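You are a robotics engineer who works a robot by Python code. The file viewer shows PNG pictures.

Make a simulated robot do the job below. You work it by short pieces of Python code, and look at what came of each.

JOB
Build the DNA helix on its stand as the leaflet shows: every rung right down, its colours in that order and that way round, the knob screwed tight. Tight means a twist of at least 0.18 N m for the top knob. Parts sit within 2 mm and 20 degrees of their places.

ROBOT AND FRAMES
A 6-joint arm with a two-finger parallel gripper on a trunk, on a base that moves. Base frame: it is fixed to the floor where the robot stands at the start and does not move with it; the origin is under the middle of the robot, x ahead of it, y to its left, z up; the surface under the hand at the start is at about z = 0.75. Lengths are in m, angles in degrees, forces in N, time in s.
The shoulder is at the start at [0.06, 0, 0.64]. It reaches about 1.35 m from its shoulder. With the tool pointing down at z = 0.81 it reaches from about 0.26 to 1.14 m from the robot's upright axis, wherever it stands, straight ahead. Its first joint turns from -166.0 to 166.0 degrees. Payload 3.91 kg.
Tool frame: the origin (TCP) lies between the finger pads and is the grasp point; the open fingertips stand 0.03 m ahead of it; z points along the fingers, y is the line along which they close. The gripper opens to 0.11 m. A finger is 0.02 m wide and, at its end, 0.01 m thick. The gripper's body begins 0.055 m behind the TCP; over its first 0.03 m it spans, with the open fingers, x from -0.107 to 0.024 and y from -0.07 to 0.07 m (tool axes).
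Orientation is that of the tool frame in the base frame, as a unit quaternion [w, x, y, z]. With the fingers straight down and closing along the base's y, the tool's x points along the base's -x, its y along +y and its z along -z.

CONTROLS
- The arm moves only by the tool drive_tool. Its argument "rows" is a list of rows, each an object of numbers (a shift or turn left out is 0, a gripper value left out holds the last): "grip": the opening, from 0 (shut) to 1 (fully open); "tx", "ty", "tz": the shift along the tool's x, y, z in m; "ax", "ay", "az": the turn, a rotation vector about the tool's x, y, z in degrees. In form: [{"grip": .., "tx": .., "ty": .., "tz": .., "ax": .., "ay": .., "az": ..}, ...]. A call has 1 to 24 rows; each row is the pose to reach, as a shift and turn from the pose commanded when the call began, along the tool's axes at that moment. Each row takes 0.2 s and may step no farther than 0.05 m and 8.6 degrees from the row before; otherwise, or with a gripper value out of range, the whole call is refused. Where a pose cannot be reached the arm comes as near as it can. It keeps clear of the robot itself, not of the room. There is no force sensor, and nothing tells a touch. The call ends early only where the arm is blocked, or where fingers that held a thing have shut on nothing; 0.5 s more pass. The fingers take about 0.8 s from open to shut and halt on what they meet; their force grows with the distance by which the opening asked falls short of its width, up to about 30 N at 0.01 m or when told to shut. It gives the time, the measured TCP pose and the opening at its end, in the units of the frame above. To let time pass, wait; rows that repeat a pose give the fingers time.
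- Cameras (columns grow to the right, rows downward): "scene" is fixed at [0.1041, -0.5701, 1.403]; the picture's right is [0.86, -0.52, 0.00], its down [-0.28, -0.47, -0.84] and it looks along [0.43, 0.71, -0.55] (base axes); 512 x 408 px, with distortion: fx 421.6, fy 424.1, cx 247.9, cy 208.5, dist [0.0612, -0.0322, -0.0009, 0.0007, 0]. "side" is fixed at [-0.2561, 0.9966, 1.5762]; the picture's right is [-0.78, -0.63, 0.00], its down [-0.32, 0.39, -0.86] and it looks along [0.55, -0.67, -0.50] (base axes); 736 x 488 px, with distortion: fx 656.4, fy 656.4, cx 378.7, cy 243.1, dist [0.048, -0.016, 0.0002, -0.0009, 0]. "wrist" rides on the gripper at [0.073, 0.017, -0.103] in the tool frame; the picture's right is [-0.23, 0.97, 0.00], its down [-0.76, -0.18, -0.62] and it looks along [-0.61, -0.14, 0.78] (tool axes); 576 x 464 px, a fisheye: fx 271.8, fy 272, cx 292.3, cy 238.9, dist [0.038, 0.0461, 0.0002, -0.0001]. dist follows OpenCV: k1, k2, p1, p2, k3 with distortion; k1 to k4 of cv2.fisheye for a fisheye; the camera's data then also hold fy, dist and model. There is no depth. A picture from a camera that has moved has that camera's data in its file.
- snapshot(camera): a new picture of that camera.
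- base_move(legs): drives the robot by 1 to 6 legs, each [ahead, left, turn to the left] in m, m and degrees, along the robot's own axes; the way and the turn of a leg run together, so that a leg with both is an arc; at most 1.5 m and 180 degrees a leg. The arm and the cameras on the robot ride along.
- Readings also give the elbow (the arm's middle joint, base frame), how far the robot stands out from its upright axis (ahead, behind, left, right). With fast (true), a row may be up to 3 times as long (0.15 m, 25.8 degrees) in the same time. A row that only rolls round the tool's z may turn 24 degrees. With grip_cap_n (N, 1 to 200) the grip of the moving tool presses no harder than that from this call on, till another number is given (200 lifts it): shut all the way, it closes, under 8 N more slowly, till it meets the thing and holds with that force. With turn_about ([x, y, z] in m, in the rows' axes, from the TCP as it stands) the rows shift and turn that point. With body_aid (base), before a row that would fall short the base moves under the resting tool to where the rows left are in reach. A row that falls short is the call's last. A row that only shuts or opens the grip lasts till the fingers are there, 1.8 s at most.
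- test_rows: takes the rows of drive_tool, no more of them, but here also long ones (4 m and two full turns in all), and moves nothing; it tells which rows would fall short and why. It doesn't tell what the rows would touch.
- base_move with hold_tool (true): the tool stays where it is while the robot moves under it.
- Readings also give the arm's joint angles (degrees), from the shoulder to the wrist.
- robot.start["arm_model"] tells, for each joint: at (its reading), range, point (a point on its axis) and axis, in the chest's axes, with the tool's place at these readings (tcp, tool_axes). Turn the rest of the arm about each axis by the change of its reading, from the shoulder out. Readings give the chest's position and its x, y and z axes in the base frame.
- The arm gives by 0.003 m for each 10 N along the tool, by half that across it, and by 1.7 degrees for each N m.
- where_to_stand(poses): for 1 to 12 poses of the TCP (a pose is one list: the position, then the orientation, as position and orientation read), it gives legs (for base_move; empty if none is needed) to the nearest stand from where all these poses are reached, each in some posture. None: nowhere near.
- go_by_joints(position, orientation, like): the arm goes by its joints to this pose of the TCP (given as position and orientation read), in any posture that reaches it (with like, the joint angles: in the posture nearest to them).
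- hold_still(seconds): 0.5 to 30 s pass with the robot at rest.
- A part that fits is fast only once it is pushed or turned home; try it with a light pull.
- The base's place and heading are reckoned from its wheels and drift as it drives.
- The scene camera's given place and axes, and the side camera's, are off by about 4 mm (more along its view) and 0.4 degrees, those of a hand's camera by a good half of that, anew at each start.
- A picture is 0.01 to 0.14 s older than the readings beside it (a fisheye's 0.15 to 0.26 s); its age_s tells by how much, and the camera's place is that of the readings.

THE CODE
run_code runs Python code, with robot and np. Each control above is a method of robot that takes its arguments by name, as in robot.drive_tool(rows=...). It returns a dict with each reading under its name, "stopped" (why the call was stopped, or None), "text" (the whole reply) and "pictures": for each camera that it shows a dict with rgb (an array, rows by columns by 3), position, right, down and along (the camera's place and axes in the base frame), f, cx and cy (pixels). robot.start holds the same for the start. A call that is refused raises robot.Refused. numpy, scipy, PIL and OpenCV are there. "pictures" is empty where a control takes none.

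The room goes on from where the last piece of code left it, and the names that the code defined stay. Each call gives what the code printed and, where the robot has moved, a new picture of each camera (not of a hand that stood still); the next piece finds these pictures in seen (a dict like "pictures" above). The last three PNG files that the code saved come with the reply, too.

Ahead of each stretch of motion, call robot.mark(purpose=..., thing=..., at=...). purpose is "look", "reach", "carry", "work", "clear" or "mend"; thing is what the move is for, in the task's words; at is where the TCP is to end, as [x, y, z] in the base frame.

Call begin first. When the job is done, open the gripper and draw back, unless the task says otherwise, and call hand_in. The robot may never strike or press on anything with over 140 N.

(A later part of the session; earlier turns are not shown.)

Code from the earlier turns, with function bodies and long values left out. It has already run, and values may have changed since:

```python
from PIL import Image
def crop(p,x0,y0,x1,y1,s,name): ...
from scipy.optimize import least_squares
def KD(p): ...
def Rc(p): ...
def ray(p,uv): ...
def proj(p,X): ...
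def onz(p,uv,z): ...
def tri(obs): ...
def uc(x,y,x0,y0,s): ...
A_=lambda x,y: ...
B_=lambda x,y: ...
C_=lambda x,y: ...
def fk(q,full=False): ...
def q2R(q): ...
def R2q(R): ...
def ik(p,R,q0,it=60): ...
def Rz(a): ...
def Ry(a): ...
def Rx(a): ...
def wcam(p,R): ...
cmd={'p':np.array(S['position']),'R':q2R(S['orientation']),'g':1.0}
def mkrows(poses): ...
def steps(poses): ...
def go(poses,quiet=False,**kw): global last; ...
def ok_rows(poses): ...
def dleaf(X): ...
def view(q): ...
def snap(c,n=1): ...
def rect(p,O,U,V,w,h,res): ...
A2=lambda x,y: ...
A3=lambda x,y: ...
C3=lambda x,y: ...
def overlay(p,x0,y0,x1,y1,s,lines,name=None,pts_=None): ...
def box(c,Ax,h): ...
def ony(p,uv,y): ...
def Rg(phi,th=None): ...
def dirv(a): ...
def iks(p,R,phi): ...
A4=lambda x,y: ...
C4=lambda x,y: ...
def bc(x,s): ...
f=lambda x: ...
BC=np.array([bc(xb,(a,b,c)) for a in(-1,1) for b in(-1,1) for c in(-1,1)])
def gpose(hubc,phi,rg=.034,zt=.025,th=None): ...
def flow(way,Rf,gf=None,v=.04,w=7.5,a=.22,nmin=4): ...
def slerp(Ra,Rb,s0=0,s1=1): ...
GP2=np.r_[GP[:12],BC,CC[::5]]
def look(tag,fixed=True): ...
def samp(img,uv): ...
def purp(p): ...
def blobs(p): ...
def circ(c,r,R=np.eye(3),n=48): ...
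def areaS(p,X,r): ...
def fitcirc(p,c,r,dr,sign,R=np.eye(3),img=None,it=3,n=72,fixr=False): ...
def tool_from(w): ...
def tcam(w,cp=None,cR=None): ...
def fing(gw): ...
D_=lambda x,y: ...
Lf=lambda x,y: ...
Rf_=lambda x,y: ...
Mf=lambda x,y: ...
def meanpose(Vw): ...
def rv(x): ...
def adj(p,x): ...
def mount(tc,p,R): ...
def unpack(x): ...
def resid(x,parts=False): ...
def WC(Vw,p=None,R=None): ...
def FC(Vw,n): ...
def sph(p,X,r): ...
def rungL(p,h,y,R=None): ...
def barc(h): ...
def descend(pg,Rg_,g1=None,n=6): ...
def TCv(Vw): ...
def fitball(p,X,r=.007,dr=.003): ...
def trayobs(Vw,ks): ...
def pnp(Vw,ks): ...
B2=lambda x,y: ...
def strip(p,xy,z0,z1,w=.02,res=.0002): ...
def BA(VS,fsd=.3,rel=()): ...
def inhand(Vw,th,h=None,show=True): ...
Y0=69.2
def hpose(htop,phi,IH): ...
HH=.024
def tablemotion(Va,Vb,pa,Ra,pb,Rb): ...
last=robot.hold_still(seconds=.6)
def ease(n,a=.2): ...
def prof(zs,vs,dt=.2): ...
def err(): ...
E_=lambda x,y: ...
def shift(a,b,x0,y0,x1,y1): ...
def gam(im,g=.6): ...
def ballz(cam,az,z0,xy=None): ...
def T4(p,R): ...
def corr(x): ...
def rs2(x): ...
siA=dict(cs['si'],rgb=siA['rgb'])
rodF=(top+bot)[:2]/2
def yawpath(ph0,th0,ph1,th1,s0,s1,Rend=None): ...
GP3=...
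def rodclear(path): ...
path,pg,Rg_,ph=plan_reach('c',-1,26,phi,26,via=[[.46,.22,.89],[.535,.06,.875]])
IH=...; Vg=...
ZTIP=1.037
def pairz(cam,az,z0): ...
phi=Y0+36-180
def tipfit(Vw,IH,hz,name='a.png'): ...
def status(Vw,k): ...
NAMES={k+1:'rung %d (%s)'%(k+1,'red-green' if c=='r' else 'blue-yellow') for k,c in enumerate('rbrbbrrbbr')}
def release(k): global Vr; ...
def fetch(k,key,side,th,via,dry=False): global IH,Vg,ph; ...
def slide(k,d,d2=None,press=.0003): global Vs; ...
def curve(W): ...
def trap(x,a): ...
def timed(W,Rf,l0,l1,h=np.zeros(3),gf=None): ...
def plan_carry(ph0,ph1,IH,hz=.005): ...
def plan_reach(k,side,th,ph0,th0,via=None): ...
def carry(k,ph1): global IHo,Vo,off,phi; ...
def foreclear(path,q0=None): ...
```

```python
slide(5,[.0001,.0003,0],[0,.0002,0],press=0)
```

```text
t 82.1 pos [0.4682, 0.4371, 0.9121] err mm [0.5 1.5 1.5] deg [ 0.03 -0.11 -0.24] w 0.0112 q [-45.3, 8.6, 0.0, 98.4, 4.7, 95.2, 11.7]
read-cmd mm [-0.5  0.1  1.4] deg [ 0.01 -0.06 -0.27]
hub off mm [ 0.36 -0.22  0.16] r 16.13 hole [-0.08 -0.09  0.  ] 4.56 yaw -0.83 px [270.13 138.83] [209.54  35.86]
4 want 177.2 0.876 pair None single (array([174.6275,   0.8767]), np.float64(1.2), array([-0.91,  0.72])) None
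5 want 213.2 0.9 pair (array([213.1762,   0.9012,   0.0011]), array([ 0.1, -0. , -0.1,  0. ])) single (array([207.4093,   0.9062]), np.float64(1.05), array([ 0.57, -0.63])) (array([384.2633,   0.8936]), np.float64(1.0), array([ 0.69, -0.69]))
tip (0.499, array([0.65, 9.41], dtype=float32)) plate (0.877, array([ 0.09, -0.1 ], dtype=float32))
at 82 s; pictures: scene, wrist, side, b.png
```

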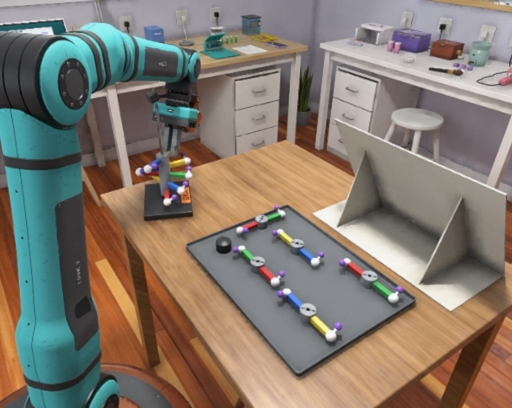

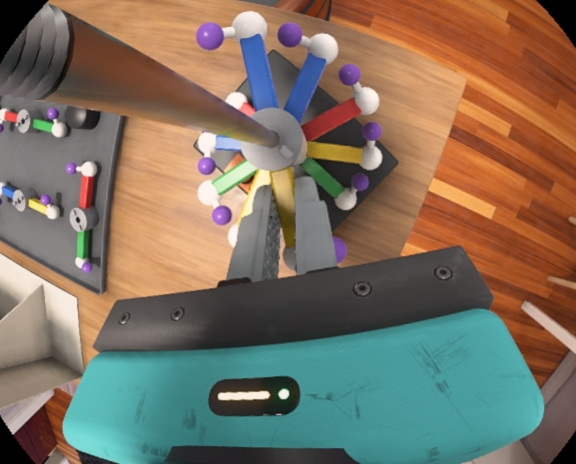

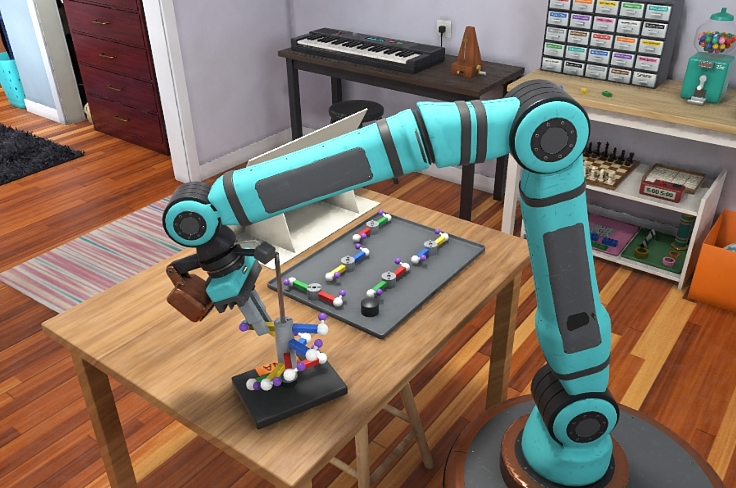

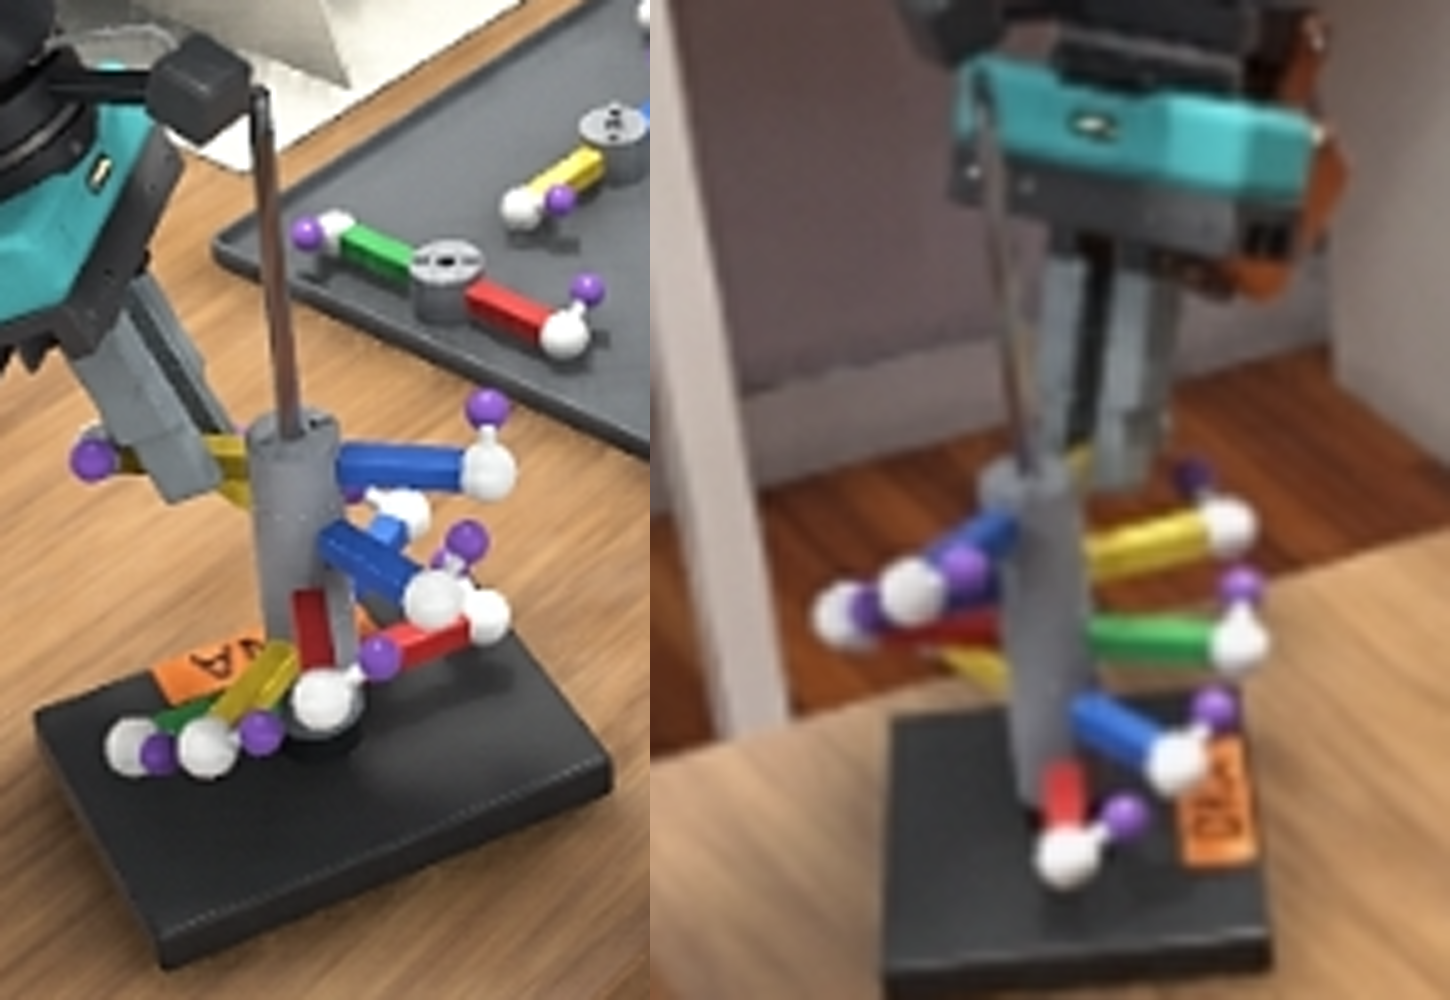

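```python
def helixclear(path,k):
    zt=.804+HH*(k-1)+.007;out=[]
    for P in path:
        X=P[0]+GP3@P[1].T;out.append(np.hypot(np.maximum(0,np.linalg.norm(X[:,:2]-rodF,axis=1)-.076),np.maximum(0,X[:,2]-zt)).min())
    return np.array(out).round(3)
def fetch(k,key,side,th,via,dry=False):
    global Vg,IH,ph
    path,pg,Rg_,ph=plan_reach(key,side,th,phi,IH['th'],via=via)
    t=ok_rows(path[:24]);cl=rodclear(path);lf=min(dleaf(p[0]+GP2@p[1].T).min() for p in path);low=np.array([(p[0]+BC@p[1].T)[:,2].min() for p in path]);fc,Qs=foreclear(path);hc=helixclear(path,k-1)
    wl=dleaf(np.array([p[0]-p[1][:,2]*.205 for p in path])).min()
    print(len(path),t,'\nrod',cl[:12],'\nfore',fc[:12],'\nhelix',hc[:12],'\nleaflet',round(lf,3),'wrist',round(wl,3),'box low',low.round(3)[-7:])
    i0=np.argmax(hc>0)
    if dry or not(t.startswith('every') and last['gripper_width']>.02 and cl.min()>=min(cl[0],.02)-.0005 and lf>.025 and wl>.085 and fc.min()>=min(.08,fc[0]) and hc[i0+1:].min()>.012):print('not moved');return path
    robot.mark(purpose='reach',thing=NAMES[k],at=pg.tolist())
    go(path+[(pg,Rg_,0.)]);Vg=look('grip%d'%k);err();IH=inhand(Vg,th);status(Vg,k-1)
release(5)
_=fetch(6,'j',1,20,[[.56,.37,.975],[.66,.03,.895]])
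```

```text
t 82.7 pos [0.4682, 0.4361, 0.9113] err mm [0.5 0.5 0.7] deg [-0.   -0.01 -0.25] w 0.0238 q [-45.3, 8.7, 0.0, 98.3, 4.7, 95.4, 11.7]
hub off mm [-0.22 -0.09  0.44] r 16.15 hole [-0.07 -0.01  0.  ] 4.54 yaw -0.85 px [270.05 137.6 ] [209.41  34.59]
hub, chain frame [0.431  0.4113 0.9001]
22 every row is in reach 
rod [0.009 0.017 0.035 0.048 0.062 0.08  0.101 0.133 0.169 0.198 0.231 0.258] 
fore [0.097 0.102 0.113 0.132 0.149 0.169 0.189 0.21  0.231 0.252 0.275 0.299] 
helix [0.    0.    0.007 0.024 0.032 0.045 0.069 0.099 0.134 0.147 0.167 0.19 ] 
leaflet 0.102 wrist 0.124 box low [0.88  0.864 0.835 0.813 0.799 0.793 0.793]
t 88.8 pos [0.6785, -0.0794, 0.7902] err mm [-0.5 -0.5  1.9] deg [ 0.04 -0.06 -0.13] w 0.0109 q [0.8, 7.1, 0.0, 113.4, -23.1, 60.5, -81.0]
read-cmd mm [-0.1 -0.8  1.3] deg [-0.04  0.01 -0.21]
hub off mm [ 0.18 -0.28 -0.51] r 16.1 hole [-0.07  0.01 -0.  ] 4.32 yaw -0.33 px [269.86 139.6 ] [205.56  34.07]
4 want 177.2 0.876 pair None single (array([175.0654,   0.8769]), np.float64(1.22), array([-0.76,  0.41])) None
5 want 213.2 0.9 pair (array([213.0844,   0.9013,   0.0009]), array([ 0., -0., -0.,  0.])) single (array([207.4091,   0.9062]), np.float64(1.08), array([ 0.51, -0.64])) (array([385.7807,   0.8951]), np.float64(1.05), array([ 0.48, -0.75]))
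tip (0.998, array([-0.05,  0.02], dtype=float32)) plate (0.988, array([ 0.05, -0.02], dtype=float32))
at 89 s; pictures: scene, wrist, side, b.png
```

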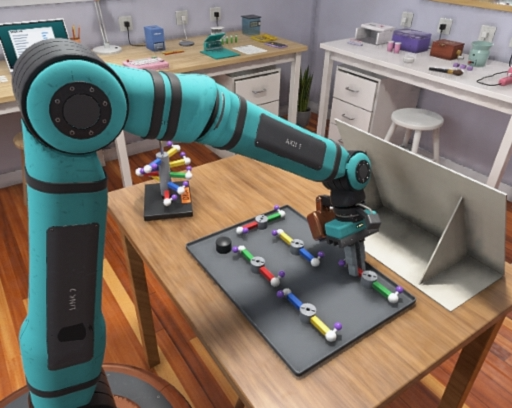

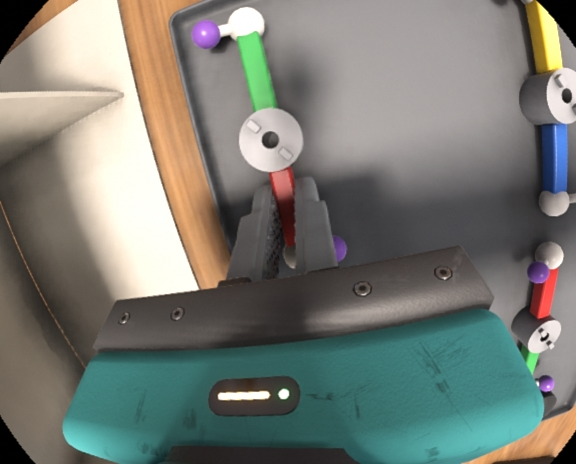

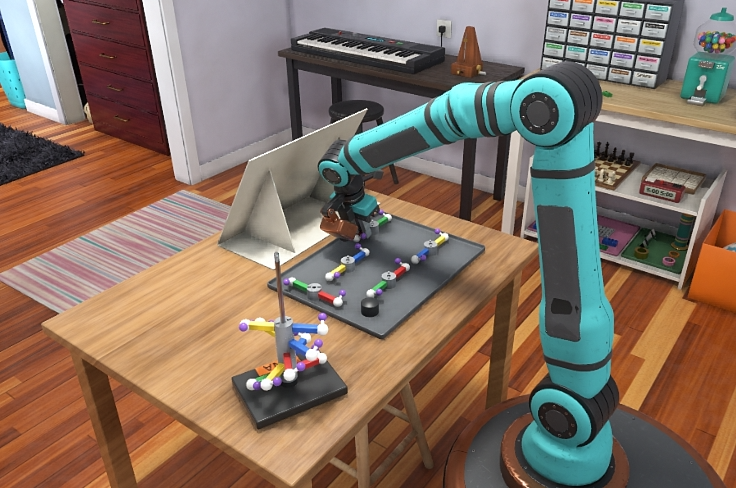

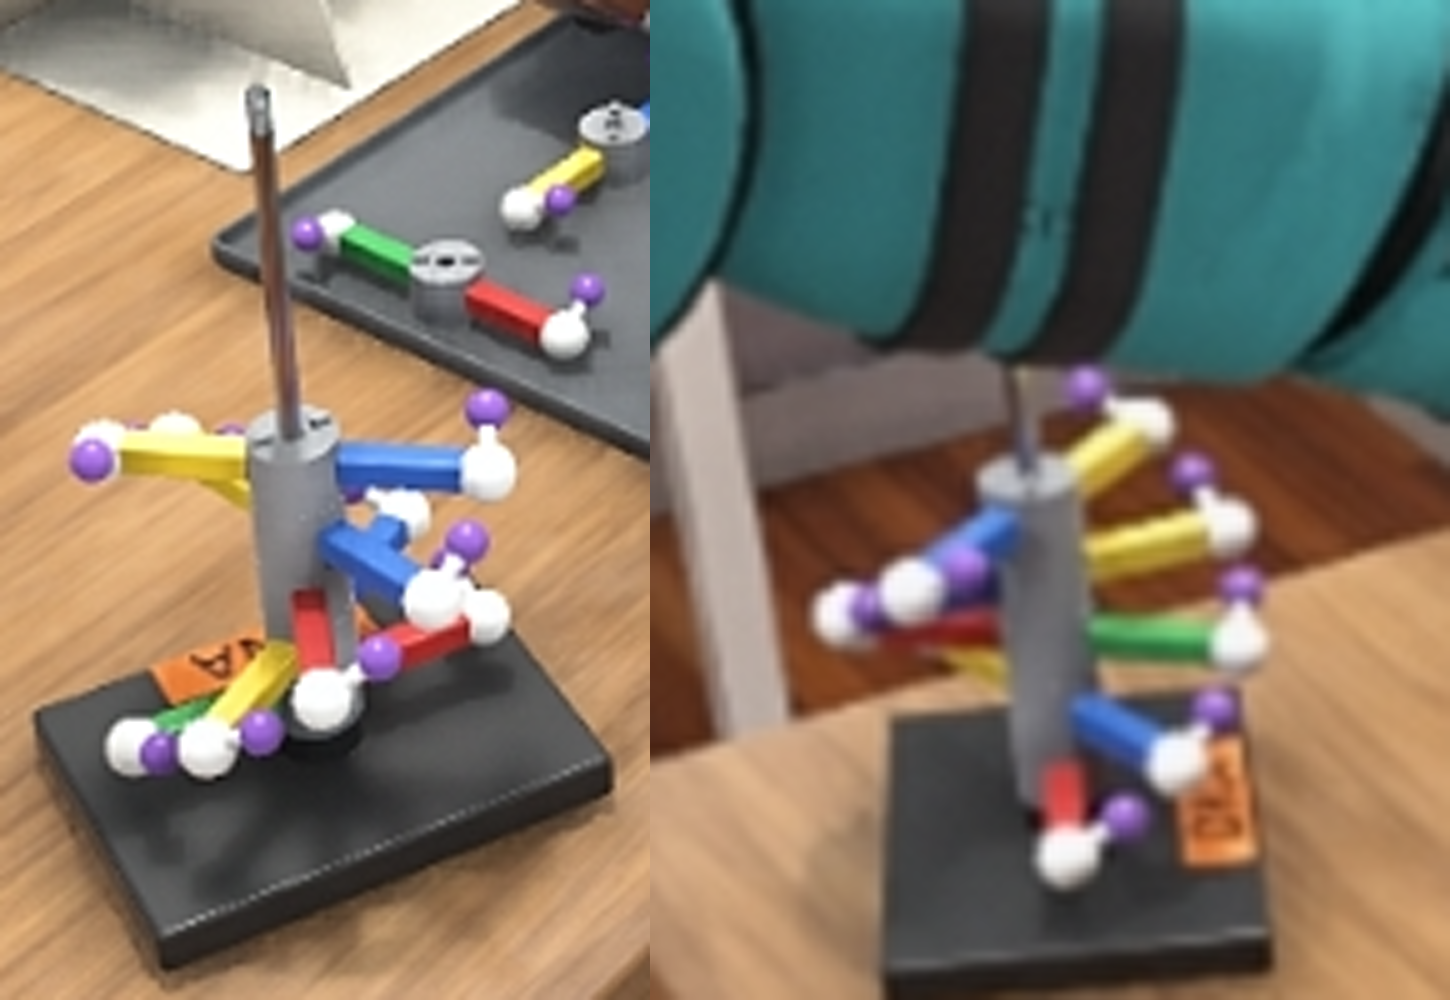

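```python
rodC=np.array([.4314,.4114])
carry(6,Y0-.2)
```

```text
23 every row is in reach 0.023 0.089
t 94.0 pos [0.445, 0.4524, 1.0767] err mm [-1.   1.2 -0.3] deg [ 0.05  0.04 -0.27] w 0.0109 q [-51.7, 6.2, 0.0, 83.6, -6.3, 109.1, -18.5]
read-cmd mm [-0.8  0.3 -0.3] deg [-0.    0.01 -0.25]
hub off mm [ 0.23 -0.11 -0.17] r 16.14 hole [ 0.01 -0.04  0.  ] 4.25 yaw -0.54 px [270.11 139.59] [206.03  33.52]
tip off (rung axes) mm [ 0.2 -1.4  0. ] base [ 1.38 -0.31  0.  ] fit 21.0 [ 75.  94.  49. 171.]
at 94 s; pictures: scene, wrist, side, a.png
```

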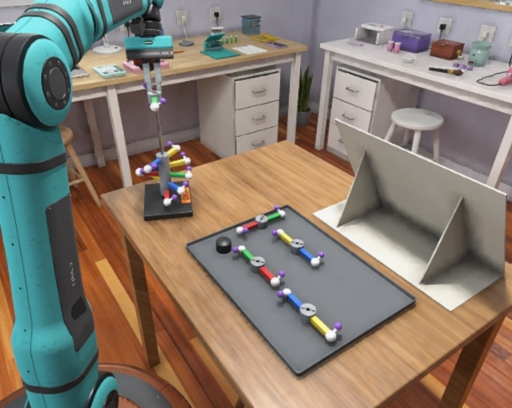

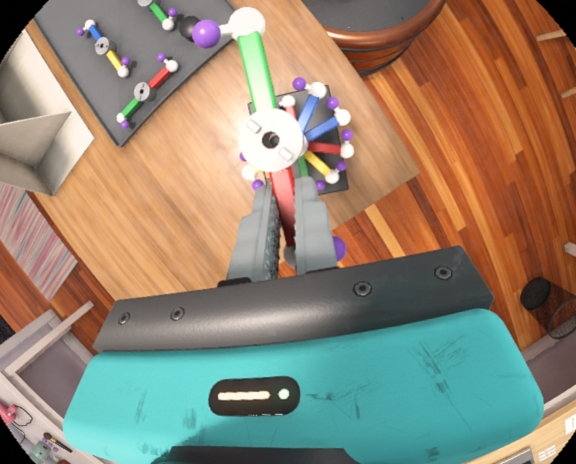

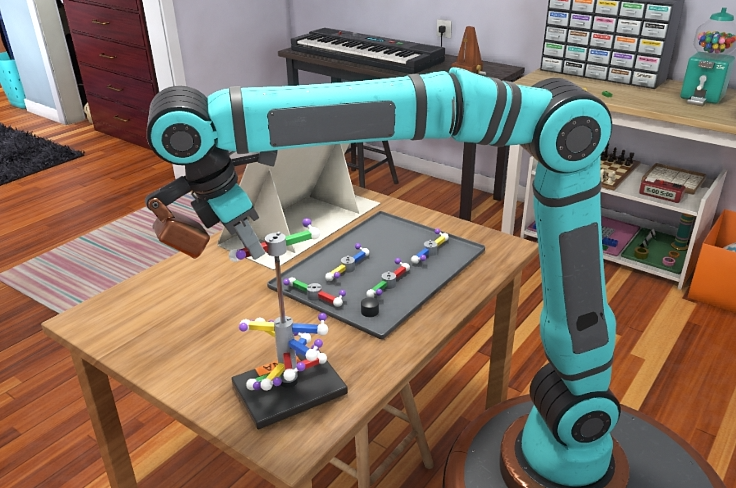

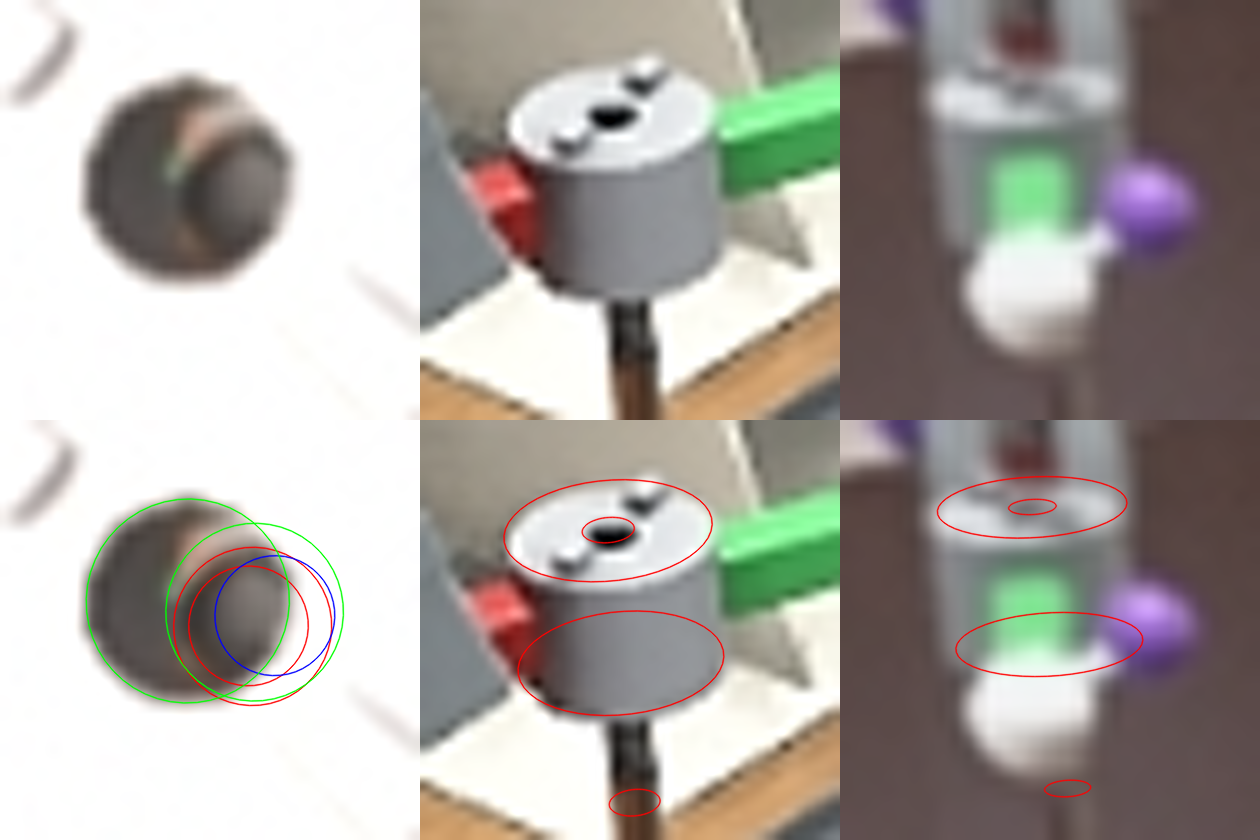

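```python
slide(6,[.0012,-.0002,0],[.0007,-.0001,0],press=0)
```

```text
STOPPED time: 96.2
position: [0.4468, 0.4536, 1.031]
orientation: [-0.14, -0.559, 0.811, -0.102]
gripper_width: 0.0108
joint angles: [-51.7, 6.1, 0.0, 88.6, -6.7, 104.0, -17.9]
elbow: [0.1268, 0.0878, 1.2241]
joints allow a turn about the tool's z of: [170.0, -140.0]
robot x, y, heading: [0.0012, 0.0002, 0.1]
stands out: [0.531, 0.305, 0.595, 0.305]
chest position: [0.061, 0.001, 0.638]
chest axes: [[1.0, 0.0, -0.0022], [0.0, 1.0, -0.0016], [0.0022, 0.0016, 1.0]]
stopped in row 9: the arm was blocked; the commanded pose is now the measured one
read-cmd mm [-0.2 -1.5 -0.1] deg [-0.   -0.08  0.04]
hub off mm [-0.27  4.38  4.62] r 14.87 hole [-0.11 -0.52  0.  ] 3.88 yaw -0.22 px [277.39 136.18] [210.03  26.53]
5 want 213.2 0.9 pair (array([213.0814,   0.9014,   0.0008]), array([ 0., -0., -0.,  0.])) single (array([207.4092,   0.9063]), np.float64(1.05), array([ 0.41, -0.68])) (array([386.6137,   0.8959]), np.float64(1.05), array([ 0.38, -0.79]))
6 want 249.2 0.924 pair None single None None
no shift
at 96 s; pictures: scene, wrist, side, b.png
```

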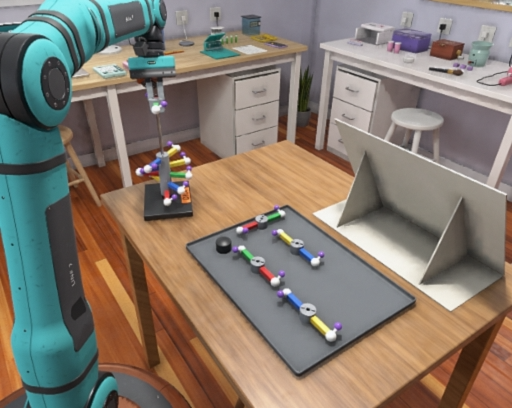

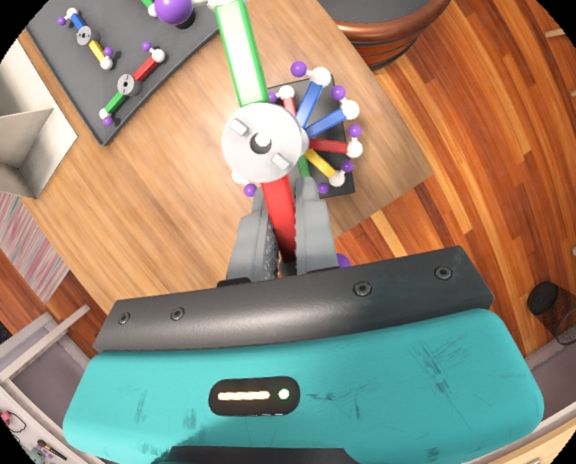

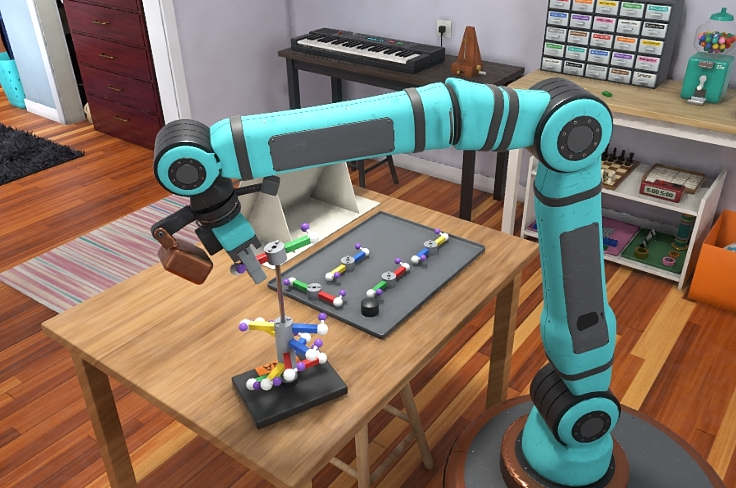

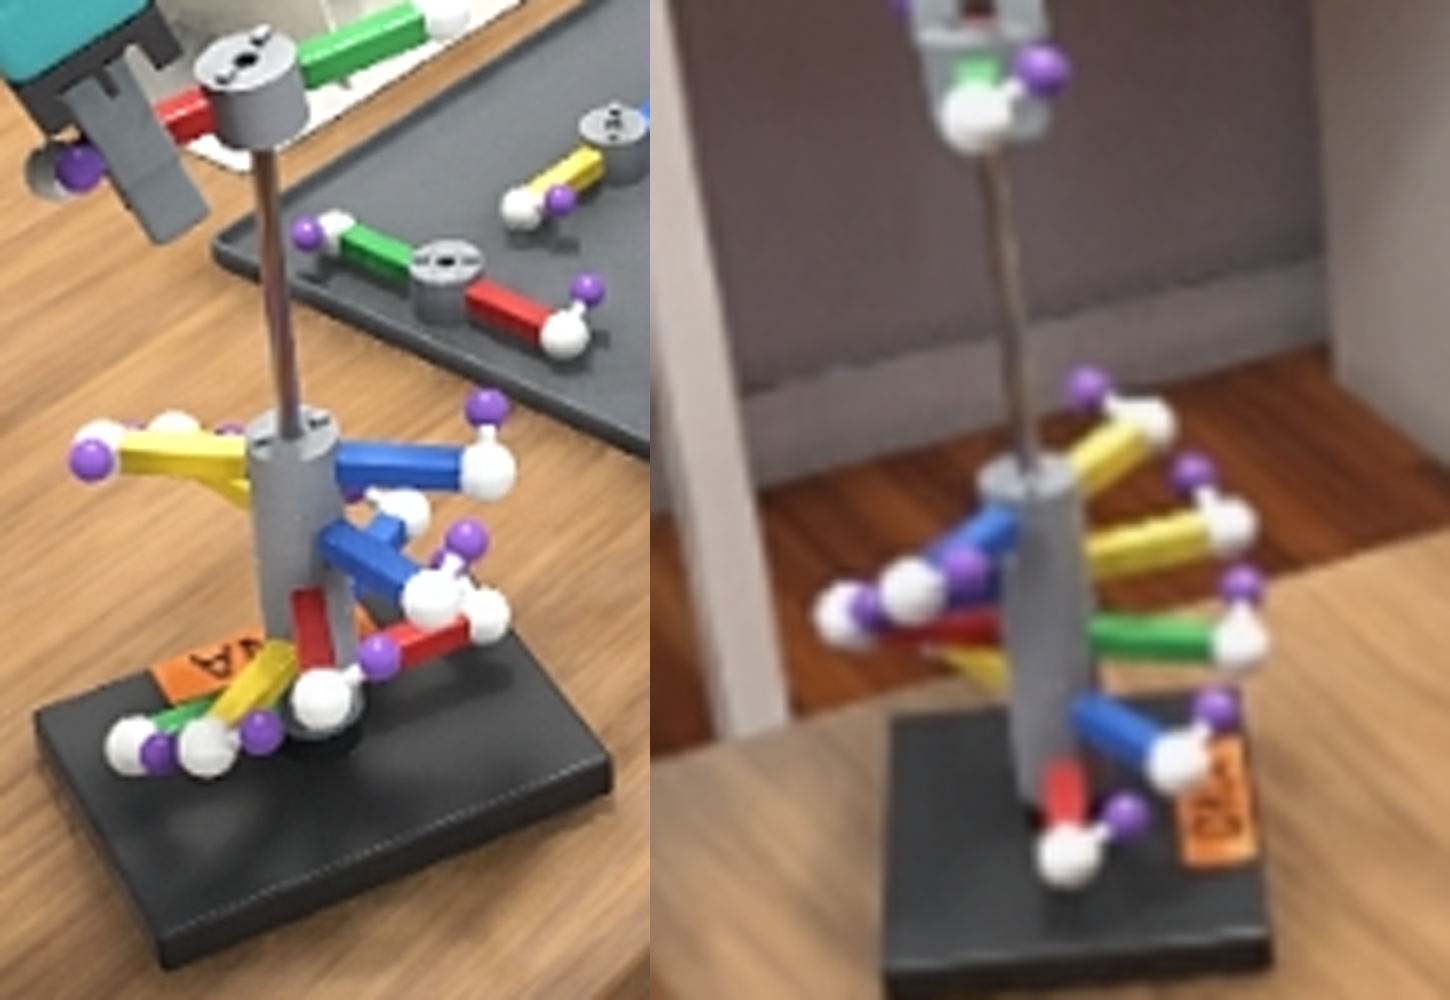

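```python
Vj=look('jam6');Vj['w']=snap('wrist',4);Vj['si']=snap('side',6);Vj['sc']=snap('scene',6)
crop(Vj['w'],140,0,380,280,4,'a.png');crop(Vj['si'],215,205,330,290,11,'b.png')
Image.fromarray(np.hstack([overlay(Vj['w'],240,120,285,165,14,[]),overlay(Vj['sc'],135,80,180,125,14,[])])).save('c.png')
print('plate',shift(siA,Vj['si'],245,415,275,435),shift(Vo['si'],Vj['si'],228,360,355,435),shift(Vo['sc'],Vj['sc'],135,140,200,222))
print(meanpose(Vj),Vo['cp'],Vo['cR'])
```

```text
plate (0.846, array([ 0.96, -0.49], dtype=float32)) (0.994, array([-0.04, -0.12], dtype=float32)) (0.996, array([ 0.08, -0.06], dtype=float32))
(array([0.4466, 0.4521, 1.0309]), array([[-0.3359, -0.9353, -0.1115],
       [-0.8782,  0.3538, -0.322 ],
       [ 0.3406, -0.0103, -0.9402]])) [0.446  0.4512 1.077 ] [[-0.3304 -0.9361 -0.1203]
 [-0.8797  0.3516 -0.3202]
 [ 0.342  -0.     -0.9397]]
at 96 s; pictures: a.png, b.png, c.png
```

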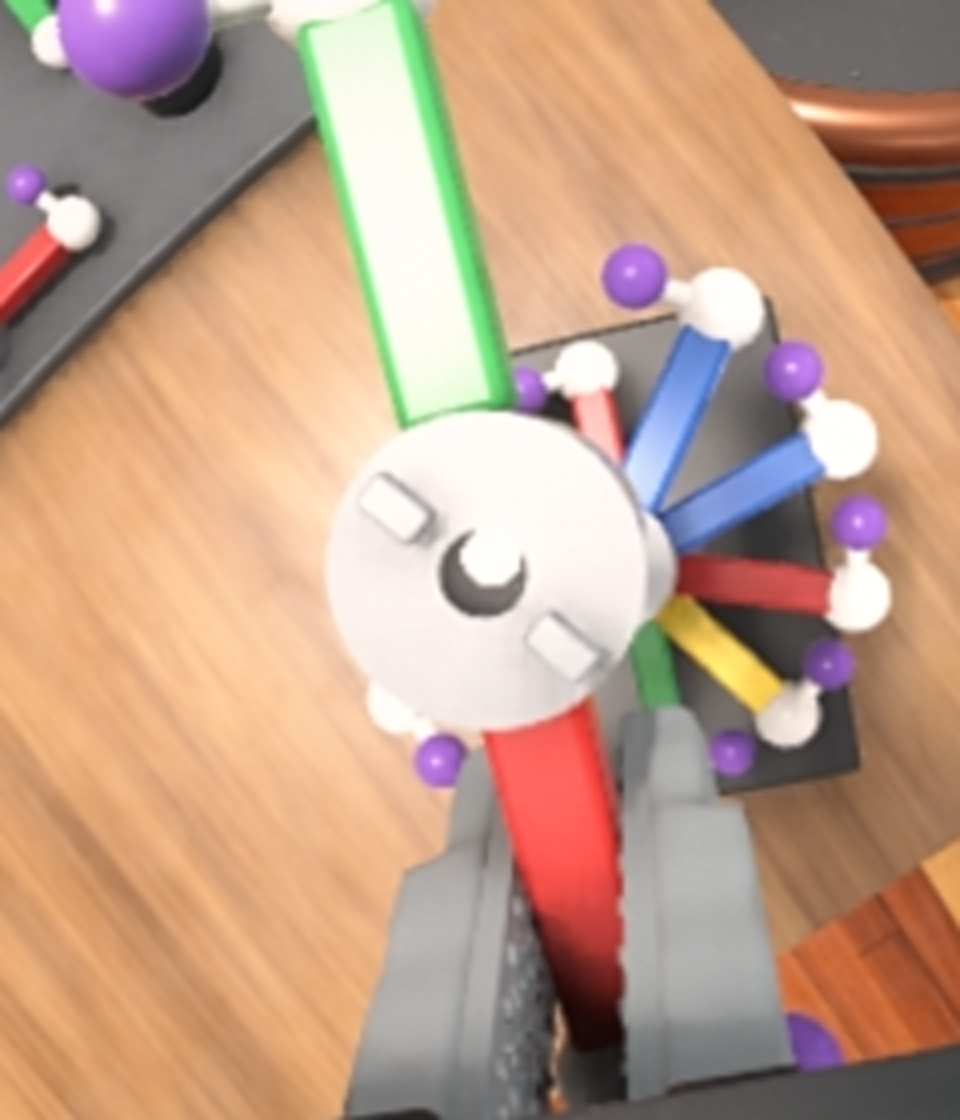

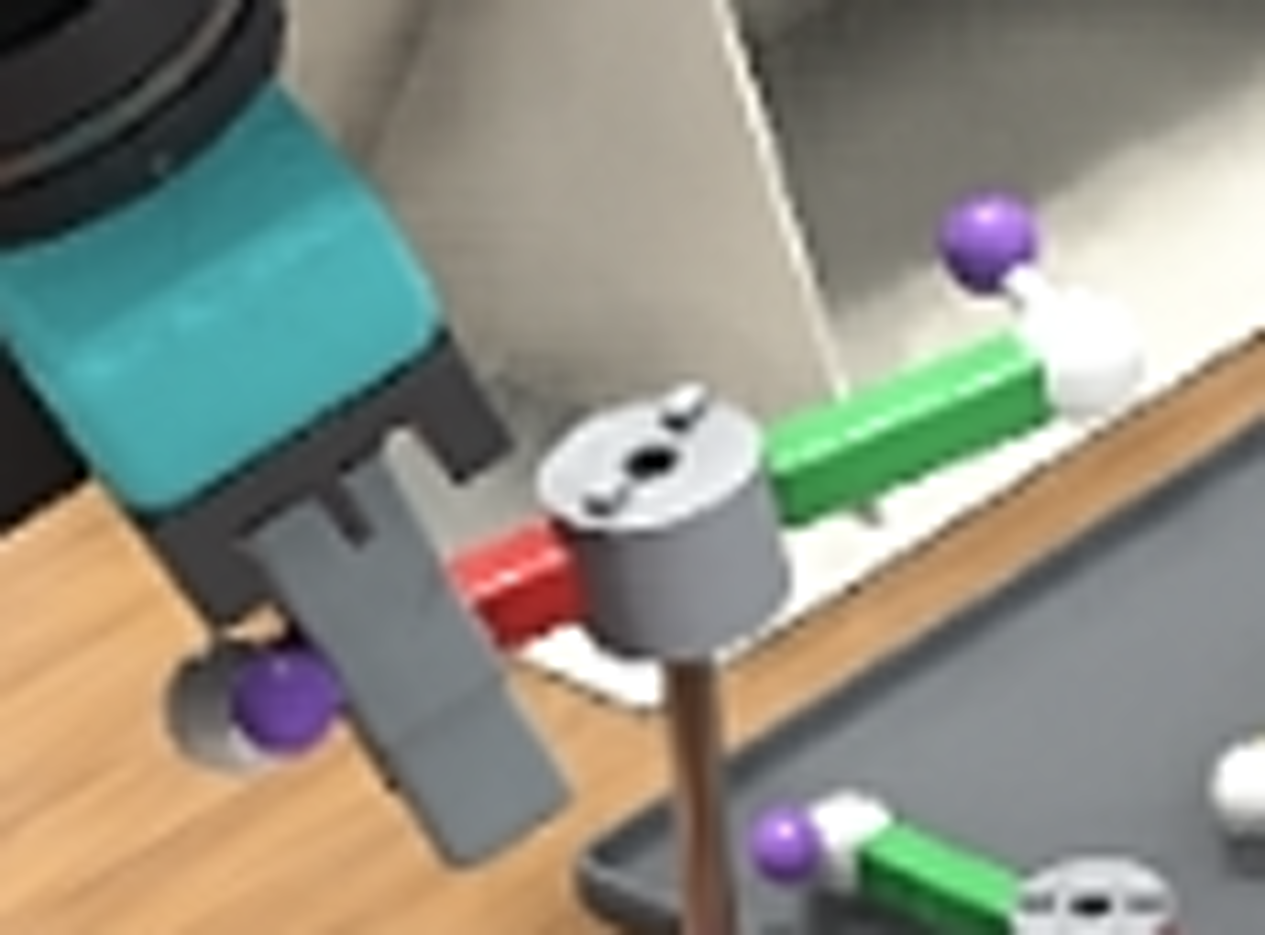

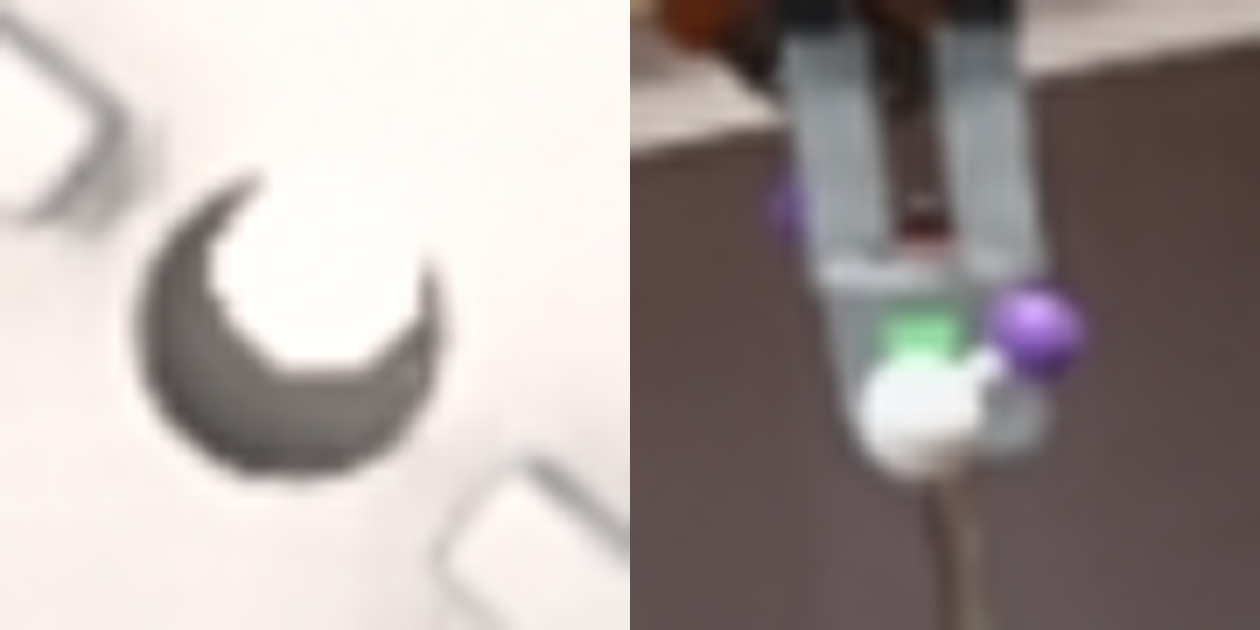

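```python
pj,Rj=meanpose(Vj);cw=WC(Vj);s=FC(Vj,'si');s2=FC(Vj,'sc')
Wj=lambda x,y:uc(x,y,140,0,4);Sj=lambda x,y:uc(x,y,215,205,11)
h0=onz(cw,Wj(484,572),1.048);Rr0=Rz(69)@Ry(8)
c1,r1,e1=fitcirc(cw,h0,.016,.002,-1,Rr0);print(c1,r1,e1)
edge=proj(cw,circ(c1,r1,Rr0,12)[:-1])
B=blobs(s);near=lambda B,u:B[np.linalg.norm(B[:,:2]-u,axis=1).argmin(),:2]
ub=near(B,Sj(988,242));Xb=onz(cw,Wj(134,27),1.057);cb,rb,eb=fitball(cw,Xb,.007,.0015);print(proj(cw,cb),Wj(134,27),rb)
u2=near(blobs(s2),uc(1037-630,330,135,80,14))
def rp(x):return x[:3],Rz(x[3])@Ry(x[4])@Rx(x[5])
def rj(x):
    h,R=rp(x);d=ray(cw,edge);P=cw['position']+d*(((h-cw['position'])@R[:,2])/(d@R[:,2]))[:,None];o=x[6:9]
    far=h-R@dirv(18)*.066;nr=h+R@dirv(18)*.066
    return np.r_[(np.linalg.norm(P-h,axis=1)-.0161)/.0001,(proj(cw,far)-Wj(134,27))/.5,(proj(s,far+o)-ub)/.2,(proj(s,nr+o)-Sj(286,698))/.3,(proj(s,h+o)-Sj(652,461))/.25,(proj(s2,far+o)-u2)/.3,o/.001]
o=least_squares(rj,[*h0,69,8,0,0,0,0],x_scale=[.001]*3+[1]*3+[.001]*3);print(o.x,o.fun.round(1));hJ,RJ=rp(o.x)
ct=onz(cw,uc(318,268,240,120,14),ZTIP);print('tip',ct,'in rung axes',RJ.T@(ct-hJ),'hub in tool',Rj.T@(hJ-pj),'up in tool',Rj.T@RJ[:,2])
overlay(cw,140,0,380,280,4,rungL(cw,hJ,0,RJ)+[circ(ct,.003)],'a.png');overlay(s,215,205,330,290,11,rungL(s,hJ+o.x[6:9],0,RJ)+[np.array([np.r_[rodF,1.037],np.r_[rodF,.95]])],'b.png')
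print('rod shift in side view',shift(Vo['si'],Vj['si'],270,268,284,280),shift(Vo['si'],Vj['si'],274,295,288,312), 'scene',shift(Vo['sc'],Vj['sc'],152,120,168,140))
```

```text
[0.4323 0.4146 1.048 ] 0.016115380725478055 4.396575591451152e-05
[172.9594   4.473 ] (173.125, 6.375) 0.00730850572777766
[ 0.4323  0.4146  1.0477 68.724   7.5865 -1.5262  0.0012 -0.0005  0.0006] [ 0.4  0.5  0.2 -0.2 -0.2  0.2  0.6  0.7  0.4 -0.1 -0.2  0.1 -1.3 -0.8  0.2  1.3  0.1 -0.6 -0.2 -0.6 -0.6 -0.1  1.2 -0.5  0.6]
tip [0.4322 0.4122 1.037 ] in rung axes [-0.0009 -0.0005 -0.0109] hub in tool [ 0.0434 -0.0001 -0.0021] up in tool [ 0.2133  0.0152 -0.9769]
rod shift in side view (0.983, array([-0.15,  0.15], dtype=float32)) (0.99, array([-0.02, -0.02], dtype=float32)) scene (0.808, array([ 0.15, -0.  ], dtype=float32))
at 96 s; pictures: a.png, b.png
```

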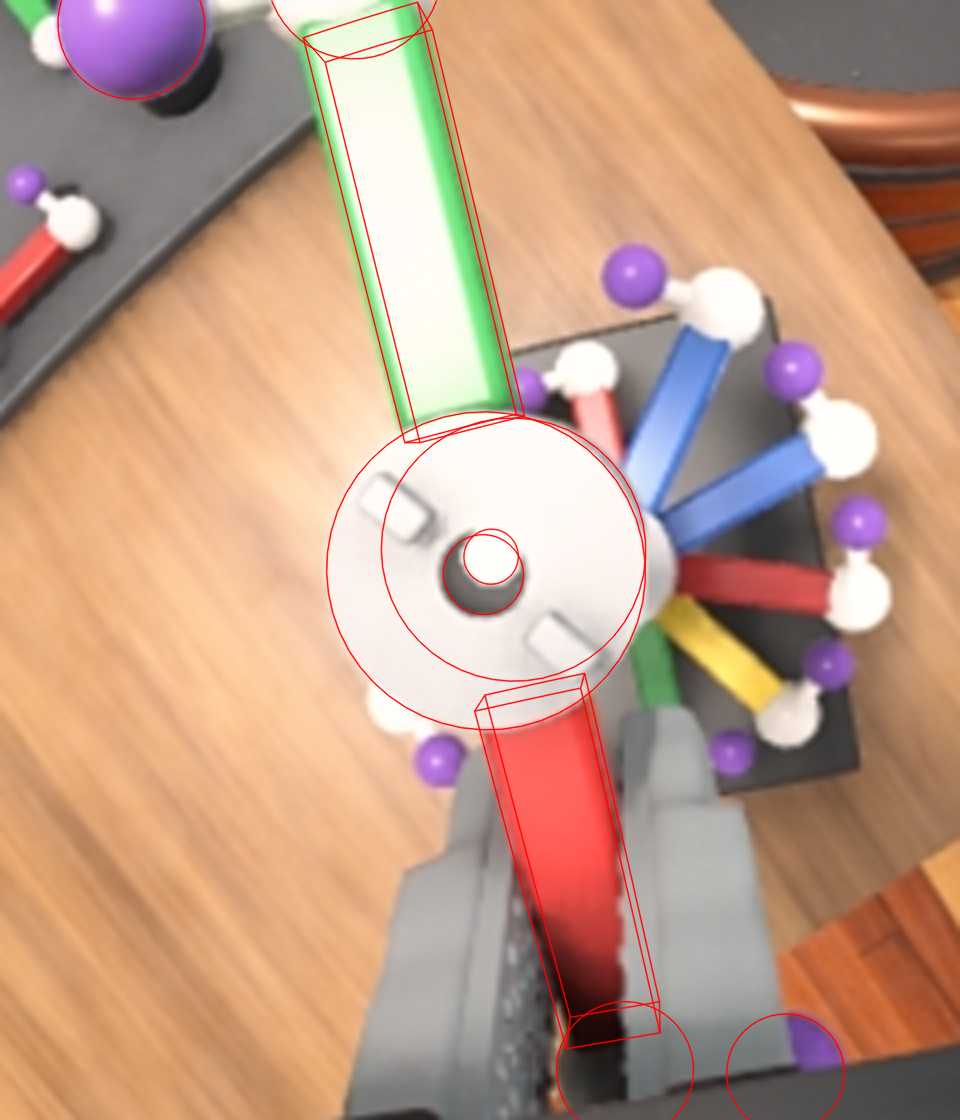

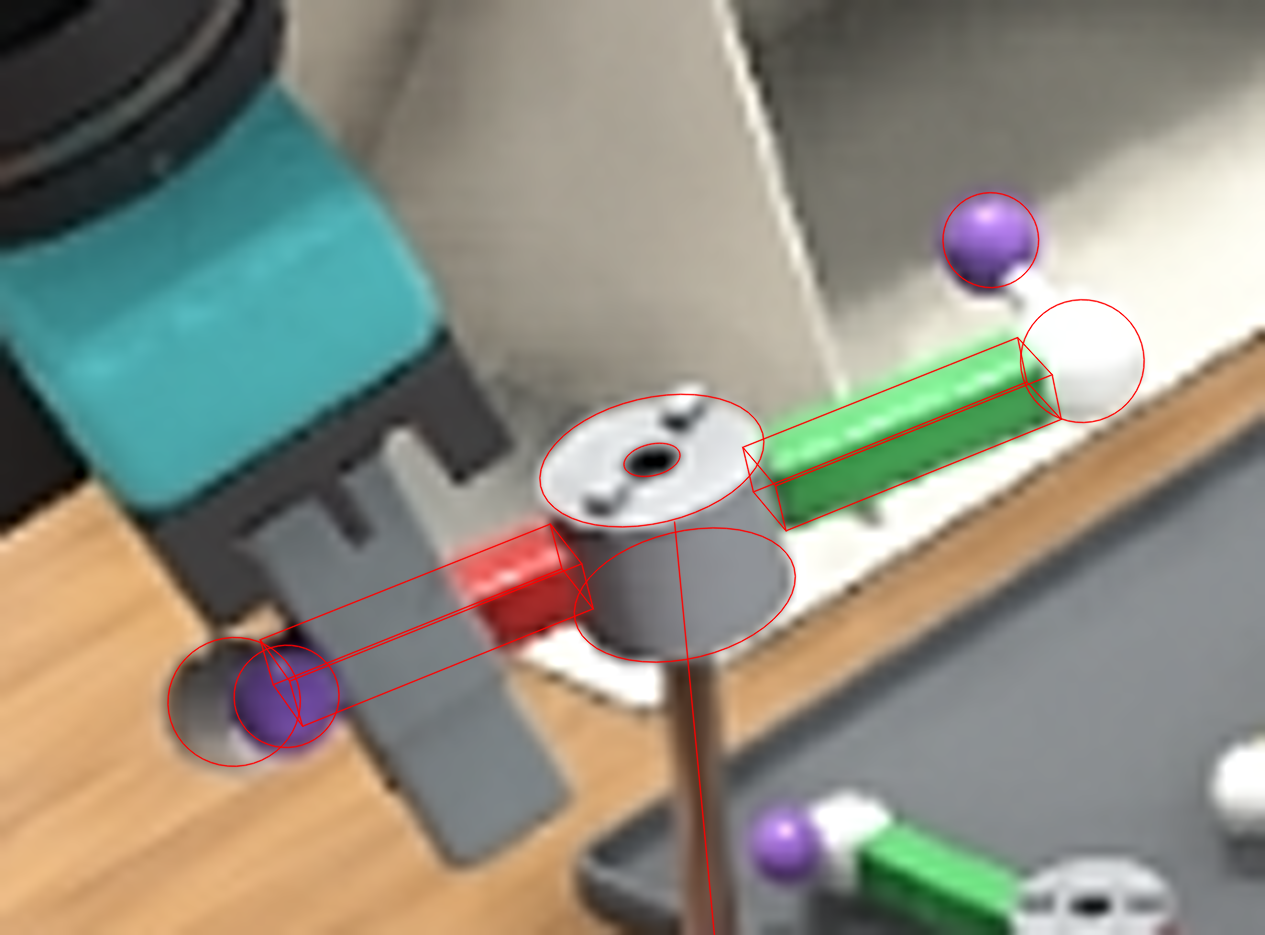

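```python
cmd['p'],cmd['R']=pj.copy(),Rj.copy();cmd['g']=0.
hT=Rj.T@(hJ-pj);Pv=ct-[0,0,.0055];PvT=Rj.T@(hJ-RJ[:,2]*.0164-pj);Pv0=pj+Rj@PvT;Pv1=(Pv+Pv0)/2;print(Pv,Pv0)
Rl=Rg(69.3,12.3);Rf=slerp(Rj,Rl)
robot.mark(purpose='mend',thing=NAMES[6],at=(Pv1-Rl@PvT).tolist())
go([(Pv0+(Pv1-Pv0)*u-Rf(u)@PvT,Rf(u)) for u in ease(8,.35)])
Vk=look('level6');err();Vk['si']=snap('side',6)
def fit6(Vw,hT,show=True):
    pj,Rj=meanpose(Vw);cw=WC(Vw);s=FC(Vw,'si');h0=pj+Rj@hT;Rr0=Rz(69)
    c1,r1,e1=fitcirc(cw,h0,.016,.002,-1,Rr0);h=cw['position']+(c1-cw['position'])*.0161/r1
    print('hub in tool',Rj.T@(h-pj),'world',h,'px',proj(cw,c1))
    B=blobs(s)
    for sg in(-1,1):
        X=h+Rr0@dirv(18)*.066*sg;u=proj(s,X);print('ball',sg,(near(B,u)-u).round(2))
    if h[2]>ZTIP-.04:
        X=np.r_[h[:2],ZTIP];u=proj(cw,h).round().astype(int)
        Image.fromarray(np.hstack([overlay(cw,u[0]-22,u[1]-22,u[0]+23,u[1]+23,14,L) for L in([],[circ(X,.003),(circ(h,.0043),(0,255,0))])])).save('a.png')
    u=proj(s,h).round().astype(int);overlay(s,u[0]-60,u[1]-40,u[0]+55,u[1]+45,10,rungL(s,h,0,Rr0),'b.png')
    return h
h=fit6(Vk,hT)
```

```text
[0.4322 0.4122 1.0315] [0.4319 0.4124 1.0314]
t 97.9 pos [0.4466, 0.452, 1.0374] err mm [-0.   0.3  0.9] deg [-0.23  0.08 -0.19] w 0.0108 q [-50.9, 3.8, 0.0, 89.8, -4.0, 98.2, -18.4]
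read-cmd mm [0.  0.  1.4] deg [-0.22  0.1  -0.18]
hub in tool [ 0.0436  0.     -0.0025] world [0.4316 0.4125 1.0499] px [260.293  143.0884]
ball -1 [-0.51 -0.55]
ball 1 [-0.62  0.88]
at 98 s; pictures: scene, wrist, side, a.png, b.png
```

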